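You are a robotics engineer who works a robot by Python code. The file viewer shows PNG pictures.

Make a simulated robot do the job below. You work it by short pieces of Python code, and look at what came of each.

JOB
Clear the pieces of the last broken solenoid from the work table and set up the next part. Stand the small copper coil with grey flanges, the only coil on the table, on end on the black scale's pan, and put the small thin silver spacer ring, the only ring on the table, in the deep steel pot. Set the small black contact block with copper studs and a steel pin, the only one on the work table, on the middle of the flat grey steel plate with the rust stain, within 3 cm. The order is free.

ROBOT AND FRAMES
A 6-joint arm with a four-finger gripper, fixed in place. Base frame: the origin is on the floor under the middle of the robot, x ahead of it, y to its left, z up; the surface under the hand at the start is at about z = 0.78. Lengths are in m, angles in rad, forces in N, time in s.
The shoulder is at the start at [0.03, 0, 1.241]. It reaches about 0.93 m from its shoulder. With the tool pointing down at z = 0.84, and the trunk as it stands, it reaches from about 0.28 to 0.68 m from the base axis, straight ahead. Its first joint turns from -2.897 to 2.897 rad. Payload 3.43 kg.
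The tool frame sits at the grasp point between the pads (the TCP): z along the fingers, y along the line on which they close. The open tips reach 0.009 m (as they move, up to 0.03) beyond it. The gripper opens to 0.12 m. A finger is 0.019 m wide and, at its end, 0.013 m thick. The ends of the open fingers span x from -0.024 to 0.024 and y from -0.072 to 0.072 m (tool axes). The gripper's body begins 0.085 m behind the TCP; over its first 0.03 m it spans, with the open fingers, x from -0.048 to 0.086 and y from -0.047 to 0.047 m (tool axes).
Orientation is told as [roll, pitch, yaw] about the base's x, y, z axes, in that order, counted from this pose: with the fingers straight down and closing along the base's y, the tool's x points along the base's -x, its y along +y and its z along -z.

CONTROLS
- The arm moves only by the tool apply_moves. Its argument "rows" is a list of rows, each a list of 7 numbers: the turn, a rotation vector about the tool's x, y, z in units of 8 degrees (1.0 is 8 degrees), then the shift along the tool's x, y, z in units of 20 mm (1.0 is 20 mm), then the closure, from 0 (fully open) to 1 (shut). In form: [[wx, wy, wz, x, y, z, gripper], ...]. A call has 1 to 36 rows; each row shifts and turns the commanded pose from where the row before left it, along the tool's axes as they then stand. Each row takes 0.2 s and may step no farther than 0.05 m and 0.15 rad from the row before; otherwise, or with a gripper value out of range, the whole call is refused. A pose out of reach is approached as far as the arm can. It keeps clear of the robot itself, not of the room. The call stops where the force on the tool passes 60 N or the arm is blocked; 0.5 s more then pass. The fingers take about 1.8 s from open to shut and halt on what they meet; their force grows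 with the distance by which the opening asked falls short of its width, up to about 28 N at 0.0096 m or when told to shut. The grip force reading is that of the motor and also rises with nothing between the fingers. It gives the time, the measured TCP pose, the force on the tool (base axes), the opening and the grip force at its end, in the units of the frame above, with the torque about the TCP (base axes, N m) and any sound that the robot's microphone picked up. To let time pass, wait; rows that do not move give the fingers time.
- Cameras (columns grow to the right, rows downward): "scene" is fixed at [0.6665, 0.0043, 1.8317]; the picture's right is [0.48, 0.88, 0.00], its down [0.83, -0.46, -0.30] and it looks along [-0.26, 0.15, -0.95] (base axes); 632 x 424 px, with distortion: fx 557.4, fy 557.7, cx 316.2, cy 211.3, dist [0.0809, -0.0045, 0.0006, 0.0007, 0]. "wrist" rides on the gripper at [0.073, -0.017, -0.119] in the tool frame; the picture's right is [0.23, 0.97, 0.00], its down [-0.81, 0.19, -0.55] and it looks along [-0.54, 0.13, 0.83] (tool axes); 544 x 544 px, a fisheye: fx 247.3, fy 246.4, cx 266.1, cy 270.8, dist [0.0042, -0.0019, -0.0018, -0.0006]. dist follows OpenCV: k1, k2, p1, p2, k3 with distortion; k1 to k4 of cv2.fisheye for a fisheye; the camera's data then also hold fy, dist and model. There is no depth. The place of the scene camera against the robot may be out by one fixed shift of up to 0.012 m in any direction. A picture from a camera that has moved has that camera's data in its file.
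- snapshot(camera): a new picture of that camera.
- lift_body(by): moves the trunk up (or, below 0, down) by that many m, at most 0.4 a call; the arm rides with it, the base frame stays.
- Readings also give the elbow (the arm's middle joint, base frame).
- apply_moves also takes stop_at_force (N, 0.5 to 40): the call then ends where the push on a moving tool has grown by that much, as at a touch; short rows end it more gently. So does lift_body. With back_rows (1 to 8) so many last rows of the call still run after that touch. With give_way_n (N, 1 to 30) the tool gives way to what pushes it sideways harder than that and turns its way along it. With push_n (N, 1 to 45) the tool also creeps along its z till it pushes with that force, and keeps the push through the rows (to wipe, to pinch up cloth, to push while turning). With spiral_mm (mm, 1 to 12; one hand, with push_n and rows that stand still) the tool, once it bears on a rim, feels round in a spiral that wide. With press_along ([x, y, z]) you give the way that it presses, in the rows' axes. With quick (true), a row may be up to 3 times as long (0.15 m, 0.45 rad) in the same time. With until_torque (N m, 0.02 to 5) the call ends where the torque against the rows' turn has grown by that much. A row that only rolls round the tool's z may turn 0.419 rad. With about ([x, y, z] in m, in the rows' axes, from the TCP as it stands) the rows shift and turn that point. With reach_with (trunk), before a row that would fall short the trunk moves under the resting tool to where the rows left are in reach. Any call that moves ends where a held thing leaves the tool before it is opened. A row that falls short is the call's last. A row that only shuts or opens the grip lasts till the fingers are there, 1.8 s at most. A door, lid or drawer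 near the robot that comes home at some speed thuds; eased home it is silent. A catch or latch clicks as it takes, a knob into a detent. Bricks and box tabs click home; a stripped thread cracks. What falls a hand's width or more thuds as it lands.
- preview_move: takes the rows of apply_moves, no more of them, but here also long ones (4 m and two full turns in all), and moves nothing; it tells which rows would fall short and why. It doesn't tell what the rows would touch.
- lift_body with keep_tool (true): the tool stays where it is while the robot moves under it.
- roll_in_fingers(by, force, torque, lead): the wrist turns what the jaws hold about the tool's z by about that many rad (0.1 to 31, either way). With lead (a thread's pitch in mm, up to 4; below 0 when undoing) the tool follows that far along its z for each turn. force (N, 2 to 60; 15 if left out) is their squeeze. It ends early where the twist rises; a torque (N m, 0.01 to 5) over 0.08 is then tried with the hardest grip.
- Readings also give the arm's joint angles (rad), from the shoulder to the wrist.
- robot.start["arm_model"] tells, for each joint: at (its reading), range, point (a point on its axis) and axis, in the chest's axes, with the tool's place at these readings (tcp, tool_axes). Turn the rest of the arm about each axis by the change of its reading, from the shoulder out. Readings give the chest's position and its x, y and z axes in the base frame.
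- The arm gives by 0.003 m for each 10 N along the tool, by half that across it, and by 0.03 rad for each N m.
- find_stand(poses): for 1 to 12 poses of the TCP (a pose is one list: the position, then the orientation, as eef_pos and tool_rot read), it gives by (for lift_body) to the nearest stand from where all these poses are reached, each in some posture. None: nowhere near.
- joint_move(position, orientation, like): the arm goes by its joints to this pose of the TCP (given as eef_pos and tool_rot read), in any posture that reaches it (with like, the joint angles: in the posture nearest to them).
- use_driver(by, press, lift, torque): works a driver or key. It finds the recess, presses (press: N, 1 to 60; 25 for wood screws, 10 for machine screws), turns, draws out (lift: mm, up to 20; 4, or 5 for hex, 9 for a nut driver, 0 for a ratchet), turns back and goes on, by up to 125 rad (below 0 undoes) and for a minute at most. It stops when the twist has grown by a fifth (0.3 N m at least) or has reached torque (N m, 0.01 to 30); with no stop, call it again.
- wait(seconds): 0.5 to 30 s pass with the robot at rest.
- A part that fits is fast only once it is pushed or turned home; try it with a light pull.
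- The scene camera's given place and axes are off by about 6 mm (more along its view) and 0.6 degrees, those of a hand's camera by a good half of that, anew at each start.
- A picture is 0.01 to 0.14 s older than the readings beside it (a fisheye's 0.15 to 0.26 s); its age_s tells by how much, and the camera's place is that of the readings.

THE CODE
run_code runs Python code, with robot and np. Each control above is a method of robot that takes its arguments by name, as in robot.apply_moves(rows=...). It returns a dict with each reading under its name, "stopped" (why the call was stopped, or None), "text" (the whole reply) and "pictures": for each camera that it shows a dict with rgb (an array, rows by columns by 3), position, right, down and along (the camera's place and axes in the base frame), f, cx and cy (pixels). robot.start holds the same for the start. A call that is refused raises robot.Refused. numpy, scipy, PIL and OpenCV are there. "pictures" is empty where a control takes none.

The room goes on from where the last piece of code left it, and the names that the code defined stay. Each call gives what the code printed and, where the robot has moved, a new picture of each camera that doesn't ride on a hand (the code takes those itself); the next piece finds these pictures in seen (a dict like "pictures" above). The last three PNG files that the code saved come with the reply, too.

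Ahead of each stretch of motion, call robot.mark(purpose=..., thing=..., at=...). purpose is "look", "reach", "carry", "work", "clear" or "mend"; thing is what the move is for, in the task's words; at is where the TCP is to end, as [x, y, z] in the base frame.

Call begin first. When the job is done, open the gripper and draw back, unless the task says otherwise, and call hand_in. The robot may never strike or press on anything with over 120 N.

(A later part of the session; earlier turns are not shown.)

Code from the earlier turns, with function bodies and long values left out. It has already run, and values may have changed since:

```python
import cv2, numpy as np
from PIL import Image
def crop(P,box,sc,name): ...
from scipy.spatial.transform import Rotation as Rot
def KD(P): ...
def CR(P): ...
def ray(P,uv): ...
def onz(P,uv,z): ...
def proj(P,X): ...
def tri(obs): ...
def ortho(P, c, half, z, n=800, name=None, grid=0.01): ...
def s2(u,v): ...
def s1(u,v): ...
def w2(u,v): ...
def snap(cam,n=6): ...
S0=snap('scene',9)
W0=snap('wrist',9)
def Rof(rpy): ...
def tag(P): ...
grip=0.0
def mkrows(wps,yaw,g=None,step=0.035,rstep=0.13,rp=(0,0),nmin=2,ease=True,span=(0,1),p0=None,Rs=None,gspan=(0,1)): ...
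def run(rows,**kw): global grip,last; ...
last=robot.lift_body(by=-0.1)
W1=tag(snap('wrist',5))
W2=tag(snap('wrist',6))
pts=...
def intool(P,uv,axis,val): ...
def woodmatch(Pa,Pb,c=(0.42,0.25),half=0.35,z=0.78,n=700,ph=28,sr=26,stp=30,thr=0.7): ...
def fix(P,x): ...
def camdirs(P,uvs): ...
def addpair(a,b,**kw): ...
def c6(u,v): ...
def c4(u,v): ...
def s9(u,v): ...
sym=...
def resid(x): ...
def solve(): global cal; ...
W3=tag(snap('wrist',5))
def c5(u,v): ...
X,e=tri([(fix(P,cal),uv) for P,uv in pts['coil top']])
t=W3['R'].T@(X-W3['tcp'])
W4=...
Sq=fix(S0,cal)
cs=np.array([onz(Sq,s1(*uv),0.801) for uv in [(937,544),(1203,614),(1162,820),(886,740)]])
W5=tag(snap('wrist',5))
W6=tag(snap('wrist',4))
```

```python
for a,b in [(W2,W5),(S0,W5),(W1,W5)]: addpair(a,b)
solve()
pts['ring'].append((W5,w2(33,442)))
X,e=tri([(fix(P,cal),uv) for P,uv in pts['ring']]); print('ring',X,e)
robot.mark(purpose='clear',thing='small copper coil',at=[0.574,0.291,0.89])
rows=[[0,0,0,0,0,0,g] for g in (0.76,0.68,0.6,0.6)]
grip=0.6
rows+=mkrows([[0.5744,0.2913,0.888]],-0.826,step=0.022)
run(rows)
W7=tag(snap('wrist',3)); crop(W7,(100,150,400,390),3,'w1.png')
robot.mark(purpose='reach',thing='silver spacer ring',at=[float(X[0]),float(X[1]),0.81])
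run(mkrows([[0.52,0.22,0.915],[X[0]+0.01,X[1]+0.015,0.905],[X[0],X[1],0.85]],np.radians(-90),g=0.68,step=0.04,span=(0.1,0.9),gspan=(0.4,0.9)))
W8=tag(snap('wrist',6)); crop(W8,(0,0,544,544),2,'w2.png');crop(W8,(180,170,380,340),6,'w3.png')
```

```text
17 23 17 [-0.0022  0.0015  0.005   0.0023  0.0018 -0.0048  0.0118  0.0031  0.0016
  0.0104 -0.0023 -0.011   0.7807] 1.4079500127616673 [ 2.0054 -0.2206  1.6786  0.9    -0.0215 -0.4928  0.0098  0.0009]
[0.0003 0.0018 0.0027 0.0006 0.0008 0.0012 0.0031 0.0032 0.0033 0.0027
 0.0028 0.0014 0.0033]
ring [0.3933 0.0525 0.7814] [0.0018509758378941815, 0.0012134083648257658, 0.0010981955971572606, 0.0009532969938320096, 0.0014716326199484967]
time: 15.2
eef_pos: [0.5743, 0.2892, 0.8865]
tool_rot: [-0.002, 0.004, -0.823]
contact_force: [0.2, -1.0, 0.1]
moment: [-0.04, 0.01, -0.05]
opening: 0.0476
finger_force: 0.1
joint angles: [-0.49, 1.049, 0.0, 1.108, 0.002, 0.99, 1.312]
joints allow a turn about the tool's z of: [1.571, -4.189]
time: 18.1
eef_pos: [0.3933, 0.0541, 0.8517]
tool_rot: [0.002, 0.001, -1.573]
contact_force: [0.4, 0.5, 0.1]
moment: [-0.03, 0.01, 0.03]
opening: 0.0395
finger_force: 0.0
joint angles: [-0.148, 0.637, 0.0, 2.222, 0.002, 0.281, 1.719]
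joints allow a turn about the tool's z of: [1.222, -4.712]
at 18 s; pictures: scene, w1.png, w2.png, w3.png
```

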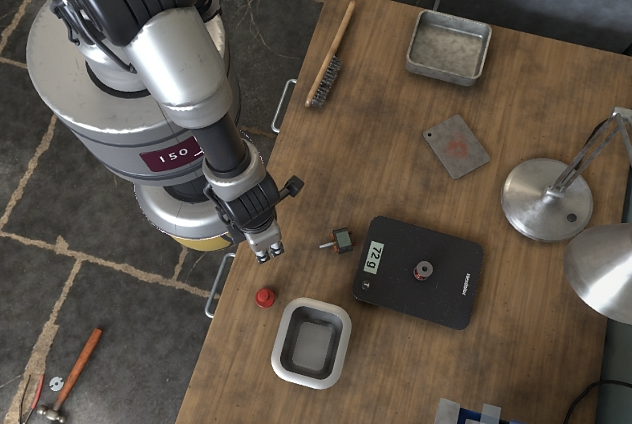

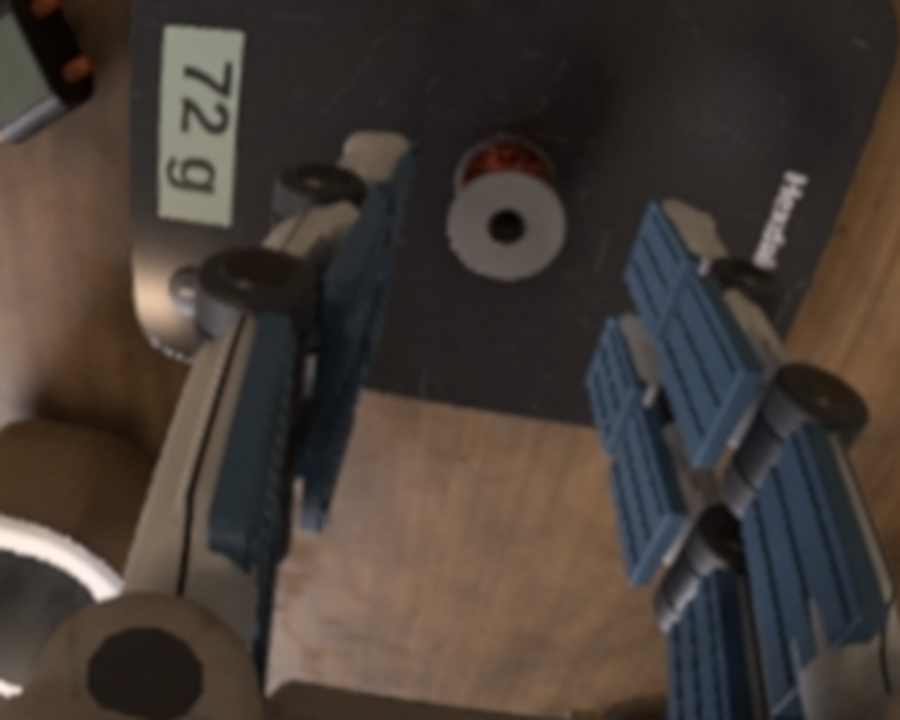

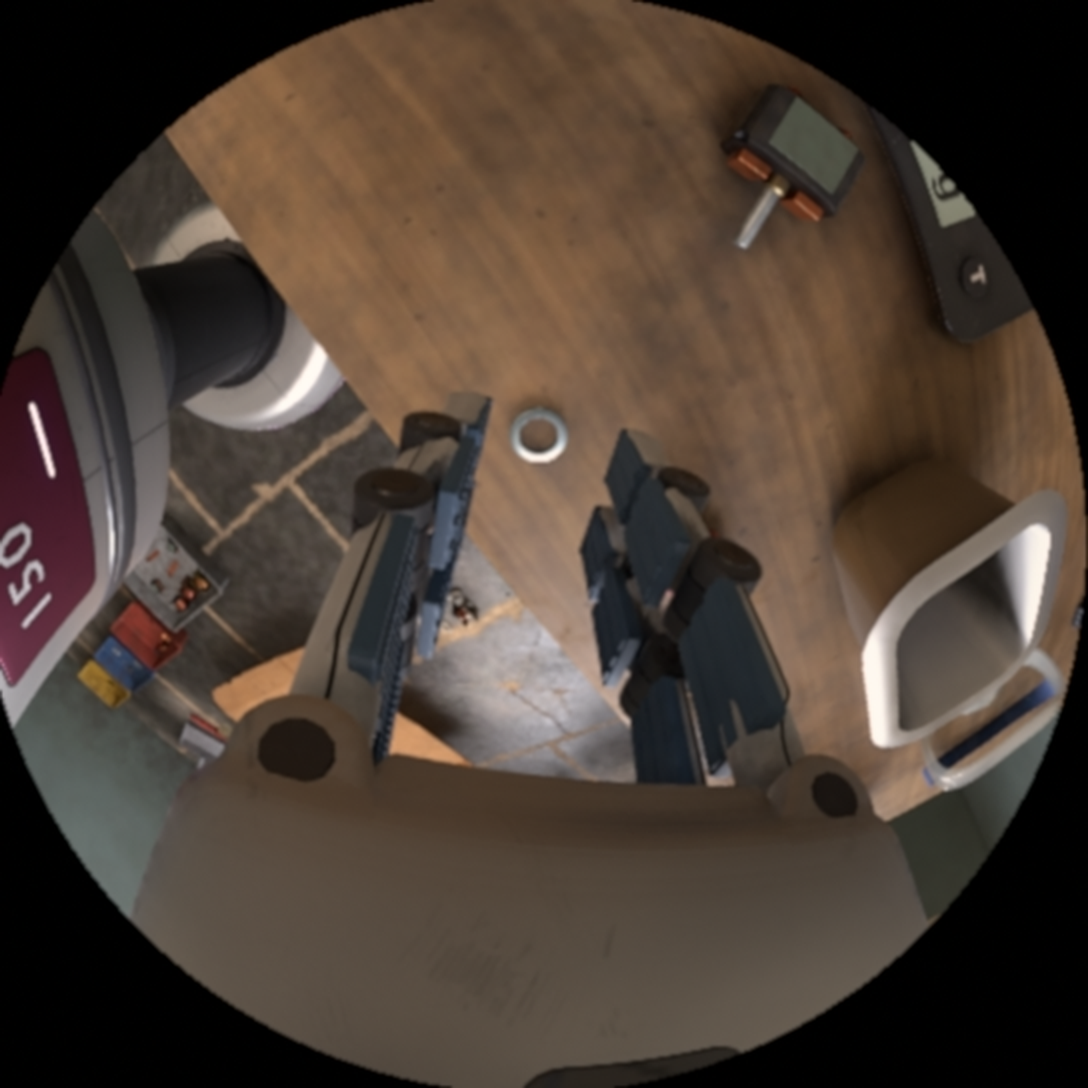

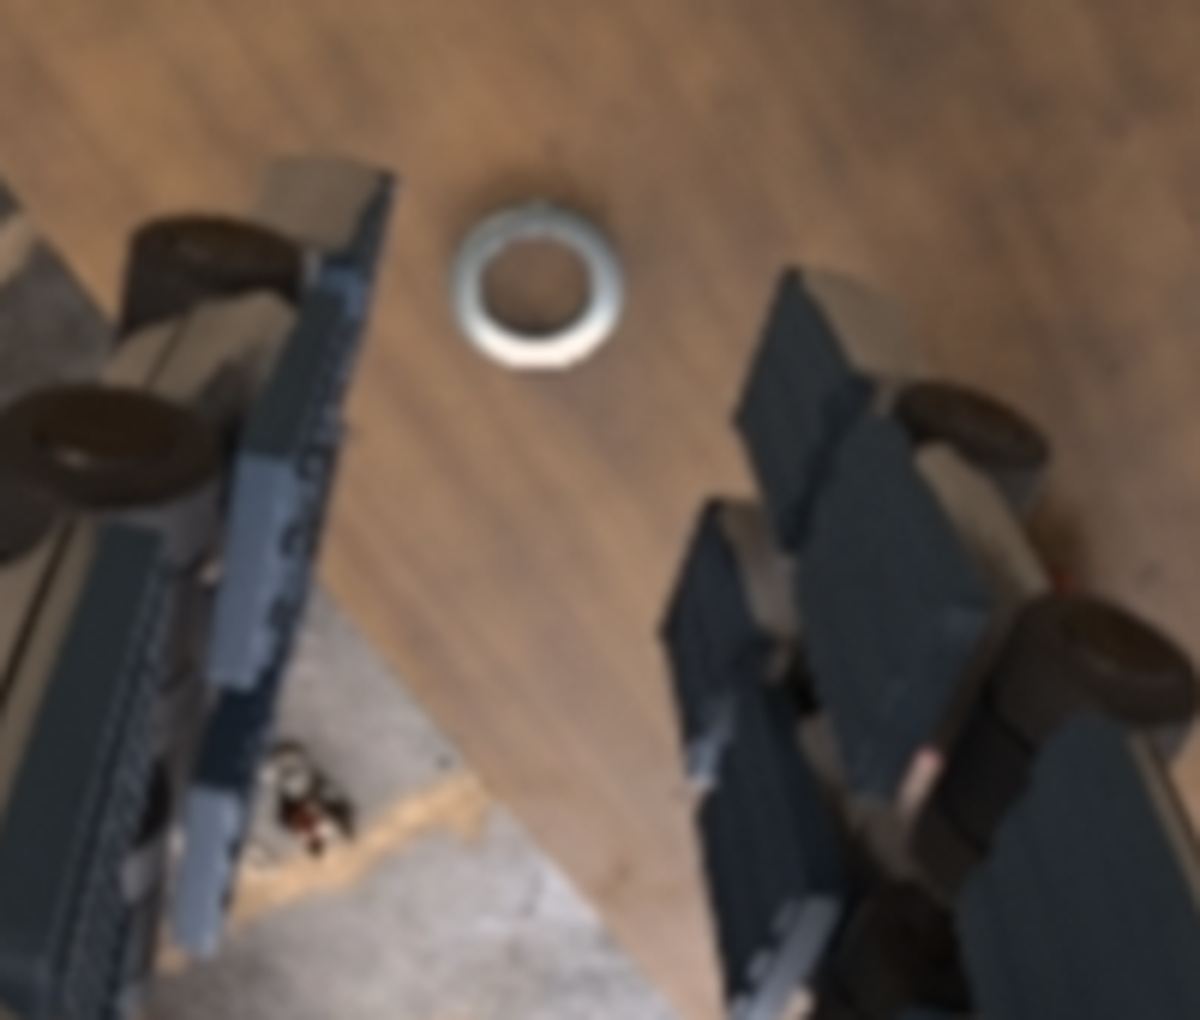

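```python
S8=snap('scene',5)
for a,b in [(W2,W8),(S0,W8),(W1,W8)]: addpair(a,b)
sym.append((W8,c6(398,176),c6(790,266)))
solve()
pts['ring'].append((W8,c6(537,287)))
X,e=tri([(fix(P,cal),uv) for P,uv in pts['ring']]); print('ring',X,e)
Q=fix(W8,cal); zt=cal[12]
E=np.array([onz(Q,c6(*uv),zt+0.003) for uv in [(537,287),(451,288),(624,288),(538,203),(538,370)]]); print(E,np.linalg.norm(E[1]-E[2]),np.linalg.norm(E[3]-E[4]))
for P,l in ((W8,[(c6(398,176),.024),(c6(790,266),.024),(c6(734,416),.005),(c6(709,501),-.005),(c6(660,632),-.024)]),(W2,[(c6(290,157),.024),(c6(887,296),.024),(c6(824,451),.005),(c6(793,531),-.005),(c6(740,658),-.024)]),(W4,[(c5(486,260),.024),(c5(708,312),.024)]),(W0,[(c4(156,66),.024),(c4(1001,259),.024)])):
    print(P['open'],[intool(fix(P,cal),uv,0,x) for uv,x in l])
crop(W8,(245,195,295,245),16,'w3.png'); crop(W5,(0,195,50,245),16,'w2.png')
```

```text
7 19 15 [-0.0022  0.0022  0.0051  0.0027  0.0016 -0.0049  0.0146  0.0046  0.0027
  0.0117 -0.0046 -0.011   0.7815] 1.3750343807556025 [ 1.6349  0.8871 -0.3205 -0.4932 -0.0392 -0.014   1.0529 -0.3014]
[0.0002 0.0021 0.0031 0.0006 0.0006 0.0008 0.003  0.0031 0.0036 0.0026
 0.0027 0.0009 0.0037]
ring [0.3938 0.053  0.7822] [0.002102172831949561, 0.001081751554435437, 0.0012652360648053207, 0.0008623190435896683, 0.0013644867621248884, 0.0007567613154191433]
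[[0.3938 0.0547 0.7845]
 [0.3828 0.0519 0.7845]
 [0.4049 0.0573 0.7845]
 [0.3911 0.066  0.7845]
 [0.3967 0.043  0.7845]] 0.022664195600562313 0.023691591599658005
0.0395 [array([ 0.024 , -0.02  ,  0.0266]), array([0.024 , 0.021 , 0.0275]), array([0.005 , 0.0211, 0.0297]), array([-0.005 ,  0.0211,  0.0279]), array([-0.024 ,  0.0211,  0.029 ])]
0.0599 [array([ 0.024 , -0.0305,  0.0257]), array([0.024 , 0.0319, 0.0264]), array([0.005 , 0.0314, 0.0263]), array([-0.005 ,  0.031 ,  0.0253]), array([-0.024 ,  0.0313,  0.0269])]
0.028 [array([ 0.024 , -0.0125,  0.0194]), array([0.024 , 0.0139, 0.0199])]
0.1198 [array([ 0.024 , -0.0595,  0.0018]), array([0.024 , 0.0601, 0.0032])]
at 18 s; pictures: w3.png, w2.png
```

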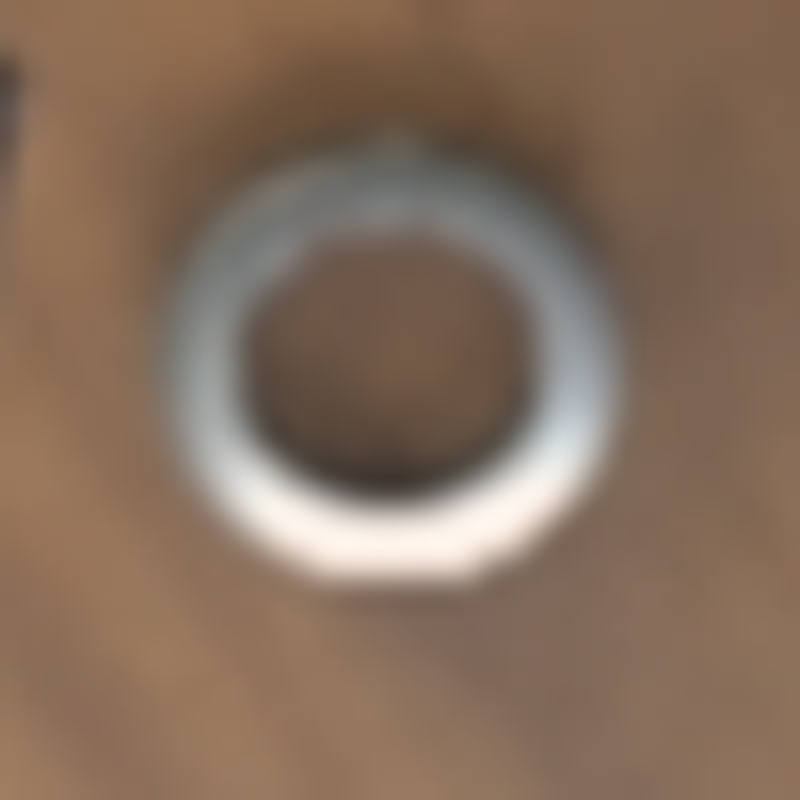

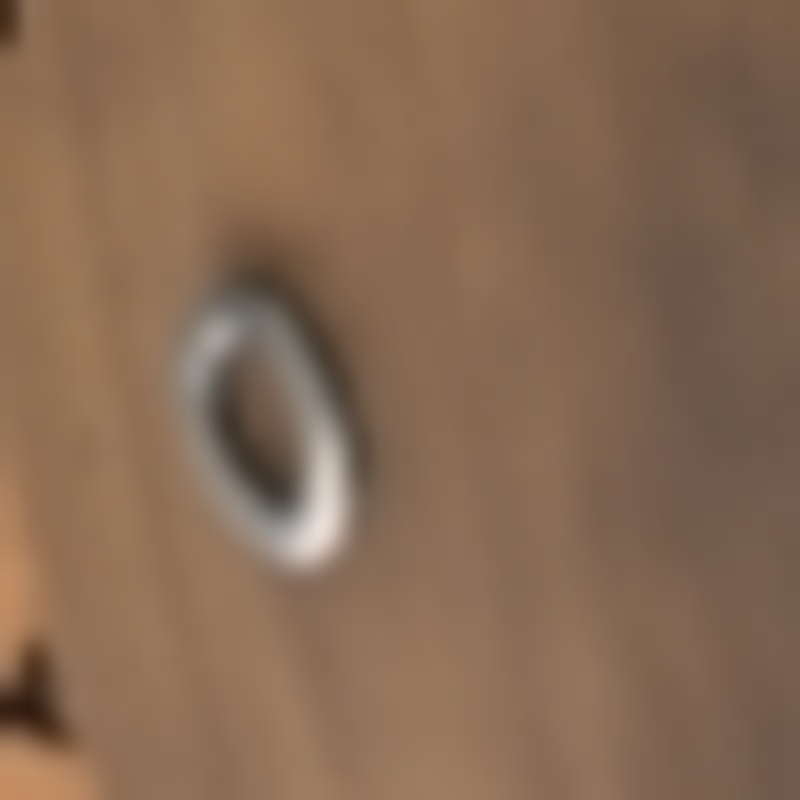

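```python
robot.mark(purpose='reach',thing='silver spacer ring',at=[0.394,0.054,0.81])
rows=mkrows([[0.3938,0.0541,0.816]],np.radians(-90),g=0.72,step=0.014)
rows+=[[0,0,0,0,0,d/20,0.72] for d in (1.5,1,1,1,1,1,1,1,1,1)]
run(rows,stop_at_force=2.5)
W9=tag(snap('wrist',5)); crop(W9,(180,170,380,340),6,'w3.png')
```

```text
time: 21.5
eef_pos: [0.3932, 0.0543, 0.81]
tool_rot: [-0.001, 0.0, -1.563]
contact_force: [0.0, -0.1, 0.3]
moment: [-0.03, -0.01, -0.01]
opening: 0.0331
finger_force: 0.0
joint angles: [-0.148, 0.759, 0.0, 2.197, 0.002, 0.185, 1.71]
joints allow a turn about the tool's z of: [1.222, -4.712]
stopped in row 11: the force on the tool changed by as much as was asked; the commanded pose now lies on the row's line, as far along as the tool got
at 21 s; pictures: scene, w3.png
```

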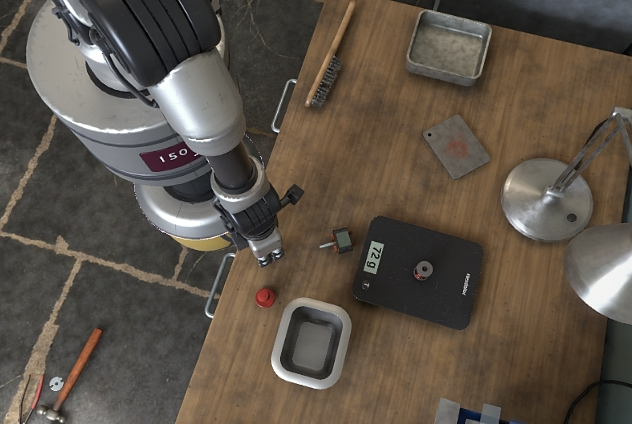

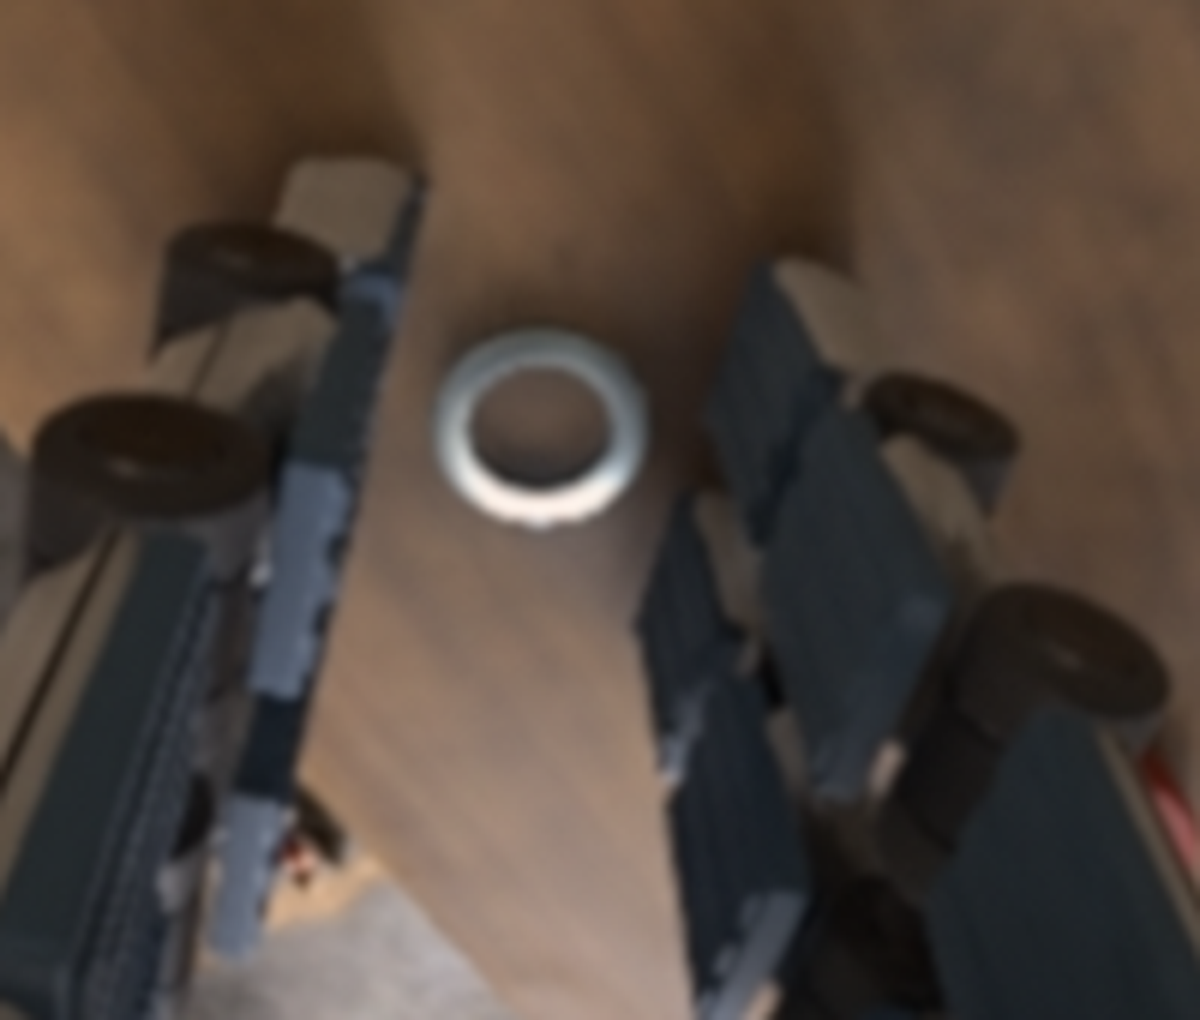

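```python
print(intool(fix(W9,cal),c6(541,428),2,0.026))
run([[0,0,0,0,0,0,g] for g in (0.78,0.84,0.89,0.89)])
W10=tag(snap('wrist',5)); crop(W10,(180,170,380,340),6,'w3.png')
# pot rim height: overlay the scene's rim outline in the wrist pictures for several heights
Sq=fix(S0,cal)
crop(S0,(260,285,365,400),9,'s2.png')
```

```text
[-0.0013  0.0015  0.026 ]
time: 23.1
eef_pos: [0.3942, 0.0541, 0.8118]
tool_rot: [0.004, 0.001, -1.563]
contact_force: [2.8, -0.8, 5.6]
mean force: [0.01, -0.13, 0.55]
moment: [0.01, 0.01, 0.03]
opening: 0.0142
finger_force: 2.2
joint angles: [-0.148, 0.752, 0.0, 2.196, 0.0, 0.19, 1.712]
joints allow a turn about the tool's z of: [1.222, -4.712]
at 23 s; pictures: scene, w3.png, s2.png
```

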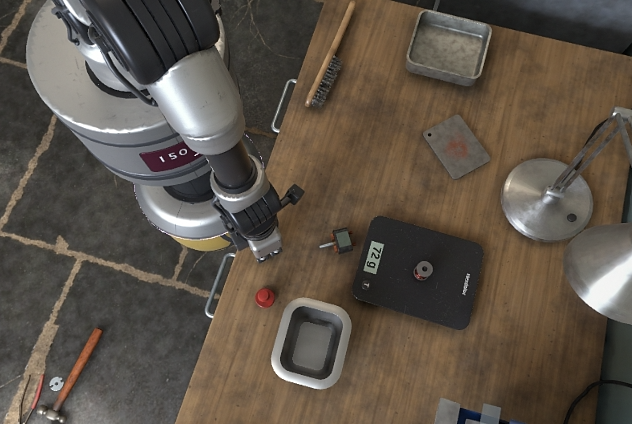

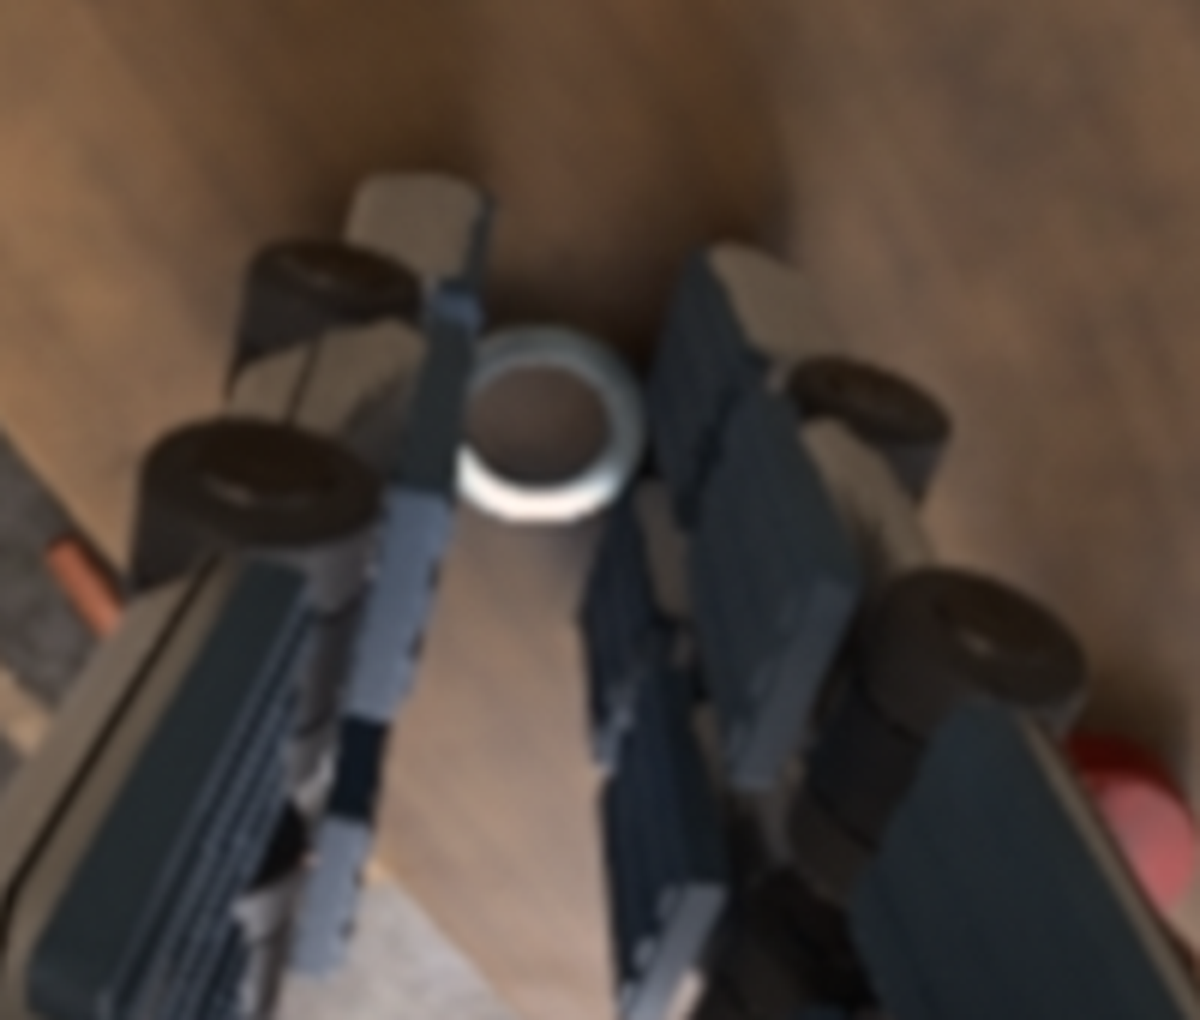

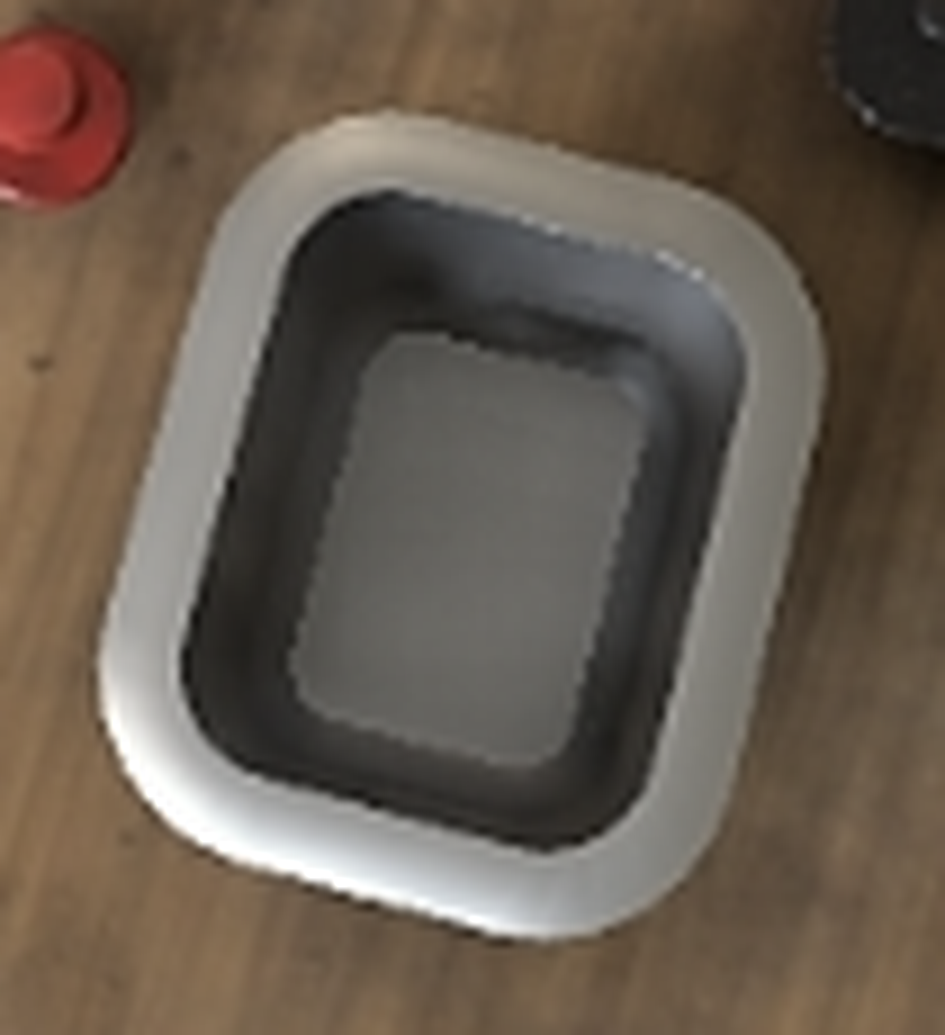

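```python
Q=fix(W10,cal)
for uv in [(495,205),(698,248),(647,385),(630,485),(580,612),(538,424),(646,424)]: print(uv,intool(Q,c6(*uv),2,0.029))
Q9=fix(W9,cal)
for uv in [(430,182),(765,261),(708,408),(687,492),(636,622),(541,428),(648,428)]: print(uv,intool(Q9,c6(*uv),2,0.0285))
def p9(u,v): return (260+(u+.5)/9-.5,285+(v+.5)/9-.5)
inner=[(385,190),(480,212),(580,240),(680,265),(730,310),(746,370),(720,500),(690,630),(655,760),(620,820),(545,852),(450,828),(350,800),(260,775),(200,725),(180,665),(205,560),(245,410),(280,275),(320,215)]
outer=[(390,110),(540,143),(700,185),(790,260),(826,370),(790,540),(725,800),(660,895),(545,940),(400,908),(230,860),(135,785),(98,665),(135,520),(205,250),(275,150)]
ims=[]
for P,box in((W8,(400,210,544,400)),(W5,(20,270,164,460)),(W7,(50,240,194,430))):
    Q=fix(P,cal); im=np.array(Image.fromarray(P['rgb']).crop(box).resize((576,760),Image.LANCZOS))
    for z,col in((0.86,(255,0,0)),(0.88,(0,255,0)),(0.90,(0,128,255))):
        for L in(inner,):
            uv=proj(Q,[onz(Sq,p9(*p),z) for p in L]); cv2.polylines(im,[np.int32((uv-box[:2]+.5)*4)],True,col,1)
    ims.append(im)
Image.fromarray(np.hstack(ims)).save('o.png')
I=np.array([onz(Sq,p9(*p),0.88) for p in inner]); print(cv2.minAreaRect(np.float32(I[:,:2]*1000)))
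B=np.array([onz(Sq,p9(*p),0.784) for p in [(400,332),(620,380),(645,420),(570,740),(520,765),(320,715),(292,670),(365,370)]]); print(cv2.minAreaRect(np.float32(B[:,:2]*1000)))
g=lambda P:dict(P,rgb=np.uint8(255*(P['rgb']/255.)**0.55))
crop(g(W10),(235,195,315,285),12,'w3.png')
```

```text
(495, 205) [ 0.0203 -0.0086  0.029 ]
(698, 248) [0.0208 0.013  0.029 ]
(647, 385) [0.0041 0.0121 0.029 ]
(630, 485) [-0.0083  0.0136  0.029 ]
(580, 612) [-0.0263  0.0125  0.029 ]
(538, 424) [-0.0033  0.0017  0.029 ]
(646, 424) [-0.0005  0.0133  0.029 ]
(430, 182) [ 0.0223 -0.0159  0.0285]
(765, 261) [0.0223 0.0198 0.0285]
(708, 408) [0.0043 0.019  0.0285]
(687, 492) [-0.0064  0.0198  0.0285]
(636, 622) [-0.0248  0.019   0.0285]
(541, 428) [-0.0025  0.0018  0.0285]
(648, 428) [0.0003 0.0133 0.0285]
((597.7703857421875, 47.732933044433594), (89.093017578125, 107.58062744140625), 47.64117431640625)
((595.4323120117188, 48.623619079589844), (57.90727996826172, 77.64781951904297), 48.319091796875)
at 23 s; pictures: o.png, w3.png
```

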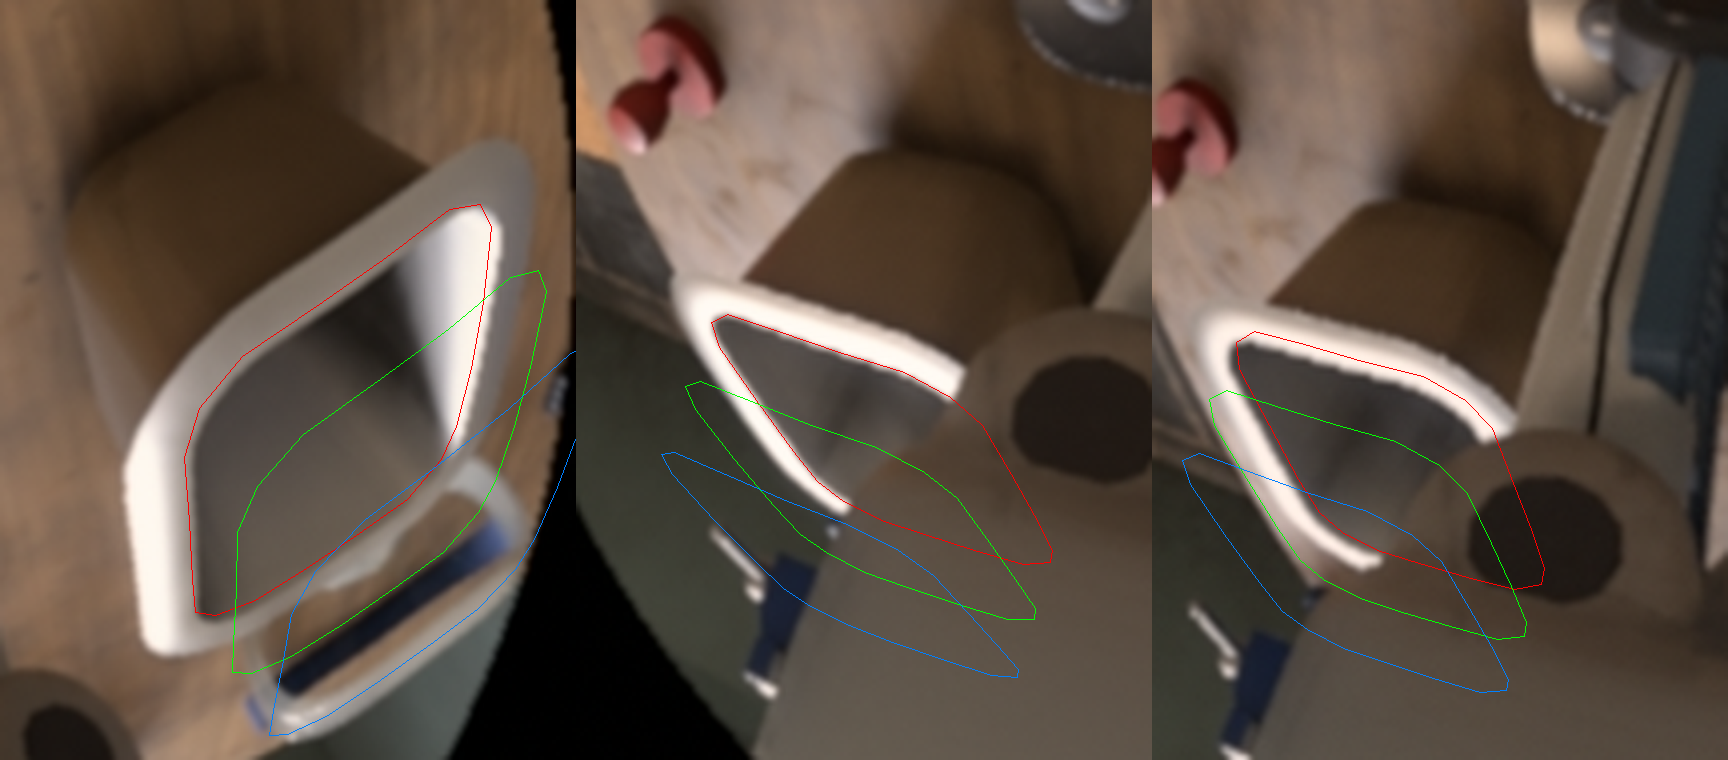

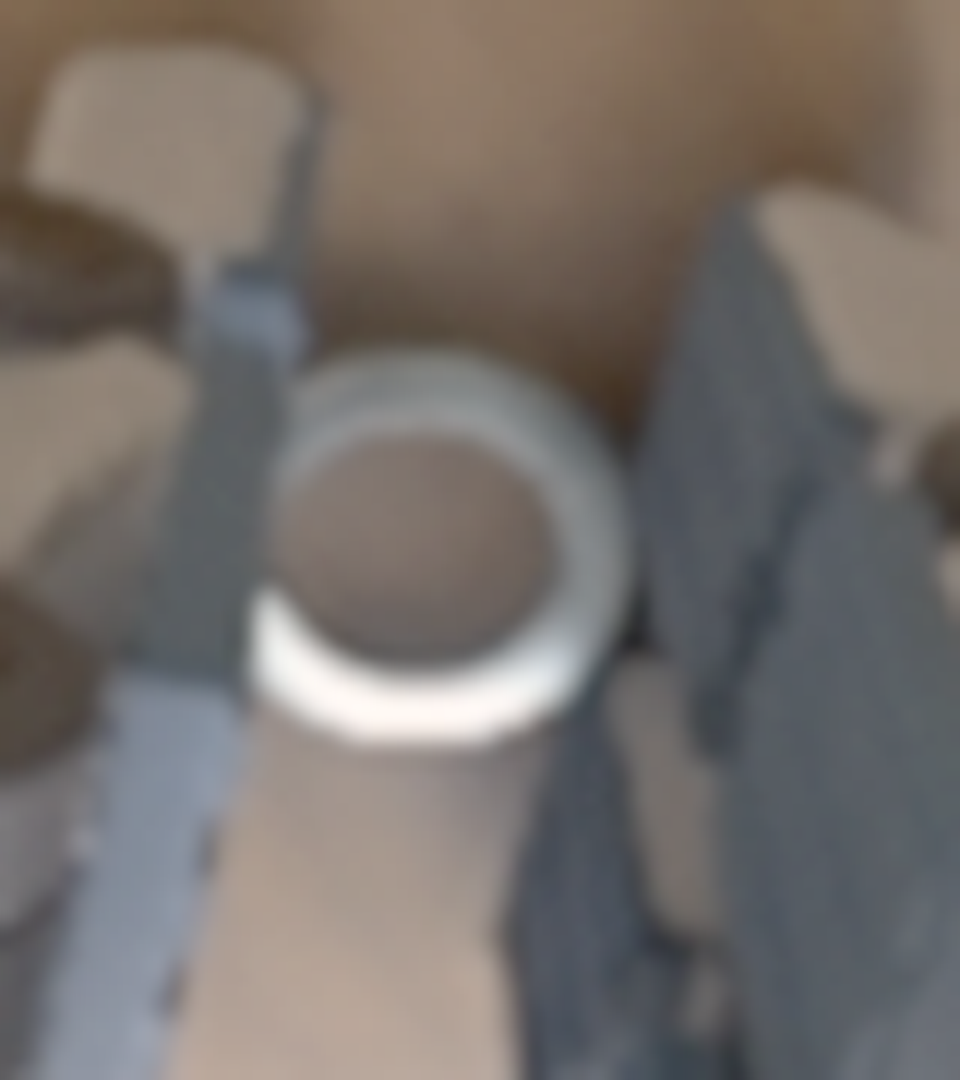

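```python
I=np.array([onz(Sq,p9(*p),0.861) for p in inner]); print(cv2.minAreaRect(np.float32(I[:,:2]*1000)))
robot.mark(purpose='carry',thing='silver spacer ring',at=[0.597,0.047,0.82])
rows=[[0,0,0,0,0,0,0.92]]*2
rows+=[[0,0,0,0,0,-d/20,0.92] for d in (3,7,10,10)]
run(rows)
W11=tag(snap('wrist',5)); crop(W11,(180,170,380,340),6,'w3.png')
```

```text
((596.1874389648438, 48.38177490234375), (90.87919616699219, 109.73746490478516), 47.64118194580078)
time: 24.5
eef_pos: [0.3938, 0.0551, 0.8114]
tool_rot: [-0.003, -0.007, -1.574]
contact_force: [-0.4, 0.1, 0.9]
moment: [0.01, 0.01, -0.01]
opening: 0.0099
finger_force: 0.2
joint angles: [-0.154, 0.756, 0.0, 2.194, -0.033, 0.195, 1.758]
joints allow a turn about the tool's z of: [1.222, -4.712]
stopped in row 1: the held thing left the tool; the commanded pose is now the measured one
at 24 s; pictures: scene, w3.png
```

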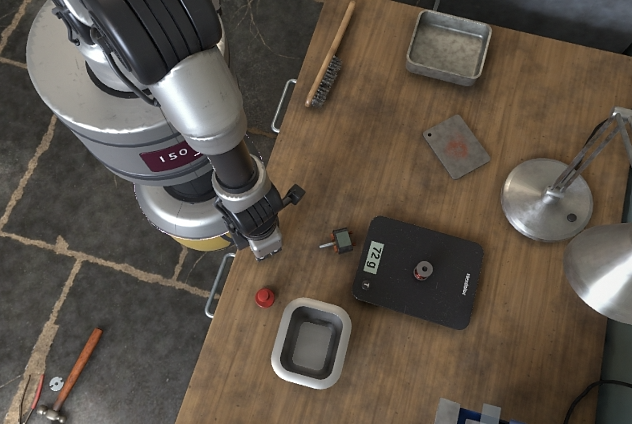

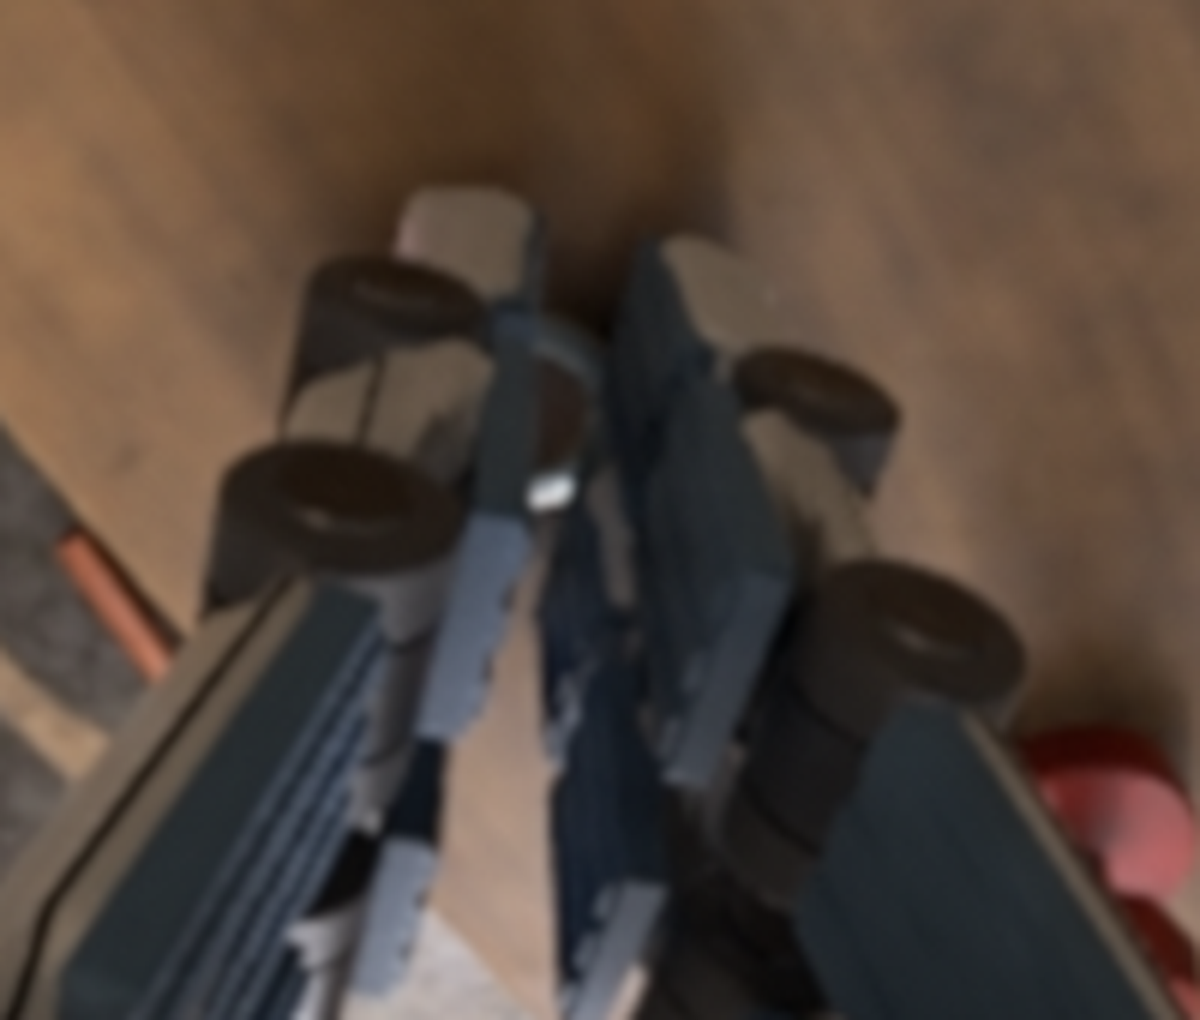

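```python
r=robot.snapshot(camera='wrist'); print(r['text'], r['pictures']['wrist']['age_s'])
for n in 'W0 W1 W2 W3 W4 W5 W6 W7 W8 W9 W10 W11'.split():
    P=globals()[n]; print(n,P['open'],P['R'].T@(P['position']-P['tcp']),P['R'].T@P['along'],P['age_s'])
def cr(P,box,sc):
    im=Image.fromarray(np.uint8(255*(P['rgb']/255.)**0.6)).crop(box); return np.array(im.resize((im.width*sc,im.height*sc),Image.LANCZOS))
box=(215,185,335,305)
Image.fromarray(np.vstack([np.hstack([cr(P,box,5) for P in (W8,W9,W5)]),np.hstack([cr(P,box,5) for P in (W10,W11,r['pictures']['wrist'])])])).save('o.png')
```

```text
taken 0.221
W0 0.1198 [ 0.072  -0.0172 -0.1195] [-0.5375  0.1279  0.8335] 0.189
W1 0.1198 [ 0.0714 -0.0156 -0.1194] [-0.5383  0.1285  0.8329] 0.221
W2 0.0599 [ 0.0735 -0.017  -0.1184] [-0.5393  0.1285  0.8323] 0.22
W3 0.0599 [ 0.0726 -0.0171 -0.1199] [-0.5371  0.1276  0.8337] 0.205
W4 0.028 [ 0.0712 -0.016  -0.1189] [-0.5372  0.1274  0.8337] 0.209
W5 0.028 [ 0.0721 -0.0163 -0.1208] [-0.5363  0.1274  0.8344] 0.212
W6 0.028 [ 0.072  -0.0187 -0.1201] [-0.5377  0.1272  0.8334] 0.197
W7 0.0476 [ 0.0732 -0.0161 -0.1205] [-0.539   0.1258  0.8328] 0.217
W8 0.0395 [ 0.0733 -0.0169 -0.1185] [-0.5385  0.1262  0.8331] 0.22
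W9 0.0331 [ 0.0724 -0.0166 -0.1204] [-0.5374  0.1285  0.8335] 0.194
W10 0.0142 [ 0.0721 -0.0161 -0.1205] [-0.5399  0.1268  0.8322] 0.196
W11 0.0099 [ 0.0716 -0.017  -0.119 ] [-0.5383  0.1285  0.8328] 0.221
at 24 s; pictures: o.png
```

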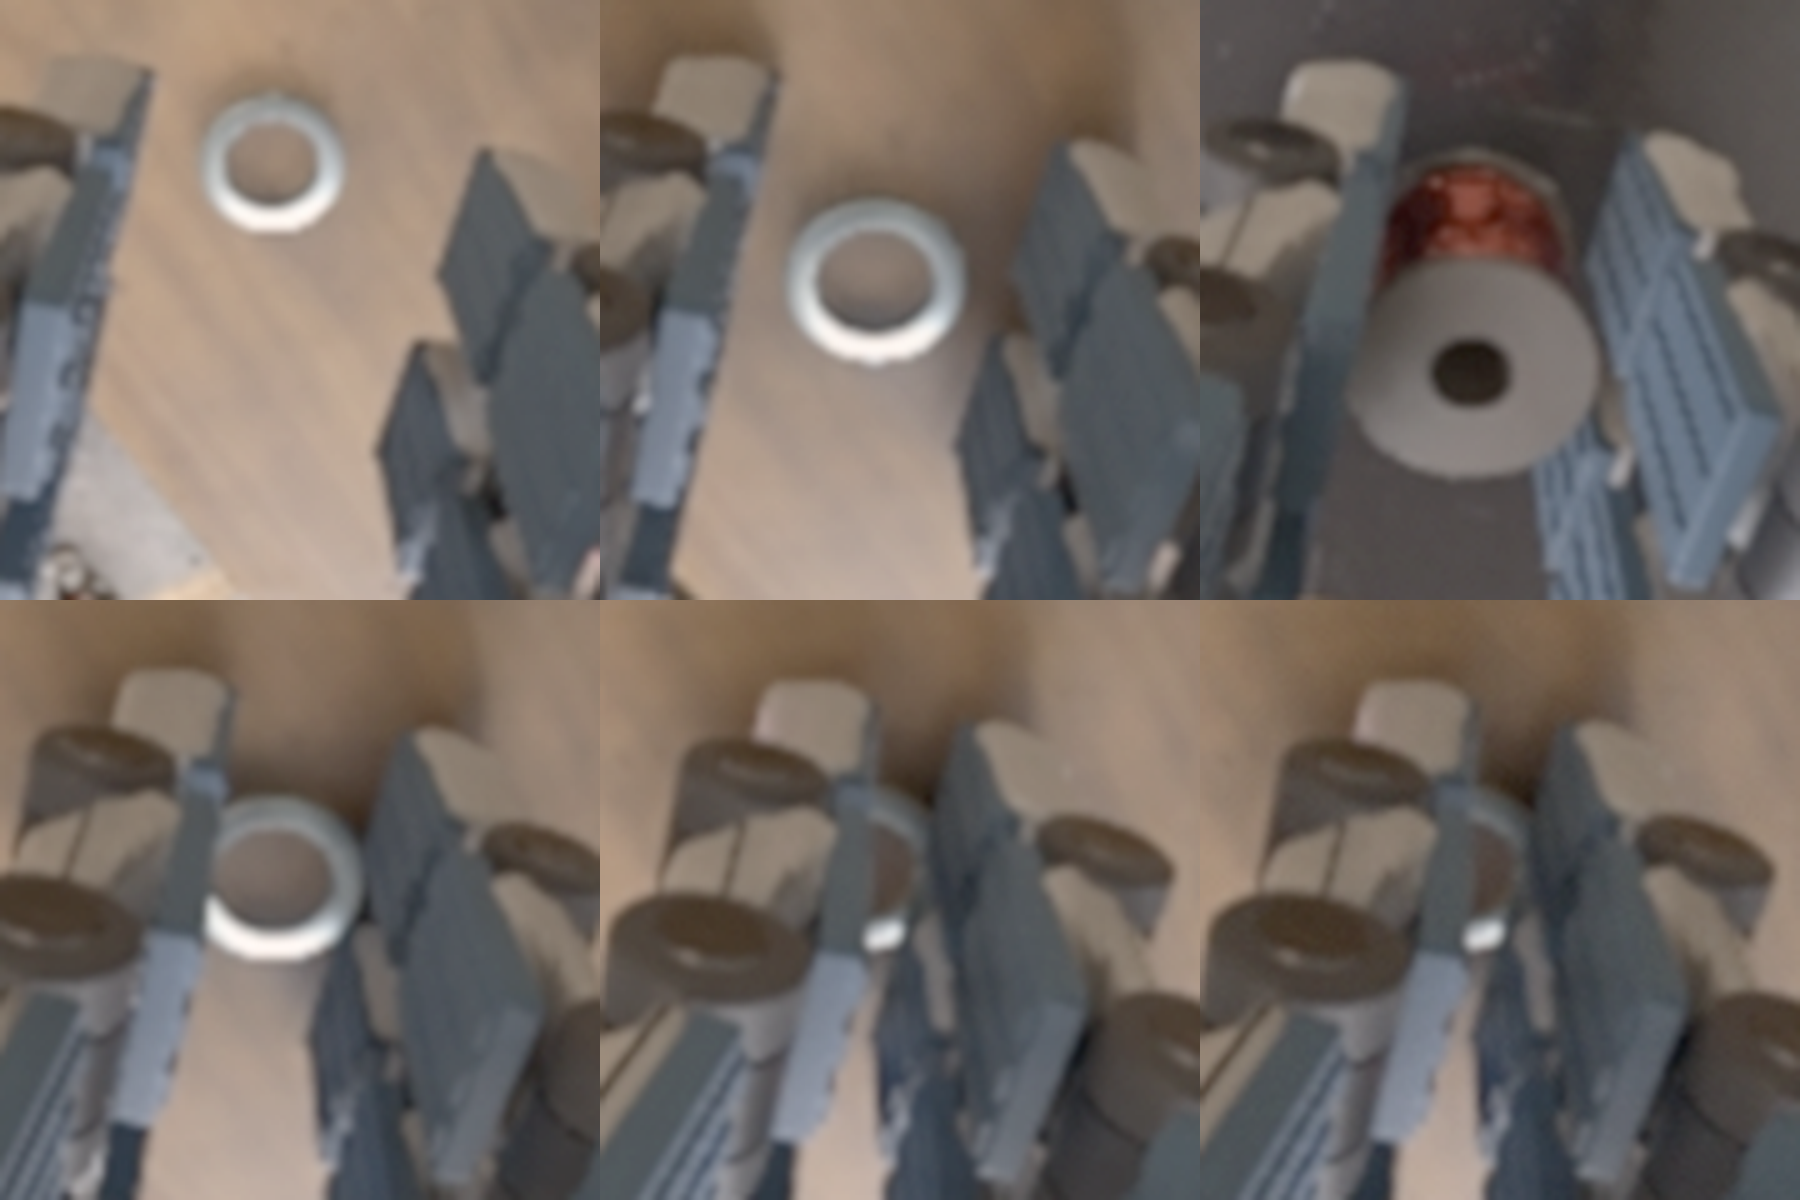

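```python
AM=robot.start['arm_model']
def fk(r):
    T=np.eye(4)
    for q,a,p,ax in zip(r['joint angles'],AM['at'],AM['point'],AM['axis']):
        Rj=Rot.from_rotvec(np.array(ax)*(q-a)).as_matrix(); M=np.eye(4); M[:3,:3]=Rj; M[:3,3]=np.array(p)-Rj@np.array(p); T=T@M
    return (T@np.r_[AM['tcp'],1])[:3]+[0,0,1.1415]
print(fk(last),last['chest position'])
robot.mark(purpose='mend',thing='silver spacer ring',at=[0.393,0.055,0.81])
run([[0,0,0,0,0,-0.1,0.88],[0,0,0,0,0,0,0.8],[0,0,0,0,0,0,0.73],[0,0,0,0,0,0,0.73]]); print(fk(last))
W12=tag(snap('wrist',5)); crop(W12,(180,170,380,340),6,'w3.png')
```

```text
[0.3931 0.0548 0.8121] [0.0005, -0.0006, 1.1415]
time: 25.7
eef_pos: [0.3934, 0.0546, 0.8136]
tool_rot: [-0.005, -0.007, -1.574]
contact_force: [-0.7, -0.5, 0.0]
mean force: [0.09, 0.22, 0.0]
moment: [-0.01, 0.04, 0.02]
opening: 0.032
finger_force: 0.1
joint angles: [-0.152, 0.75, 0.0, 2.192, -0.033, 0.202, 1.756]
joints allow a turn about the tool's z of: [1.222, -4.712]
[0.3946 0.0542 0.8145]
at 26 s; pictures: scene, w3.png
```

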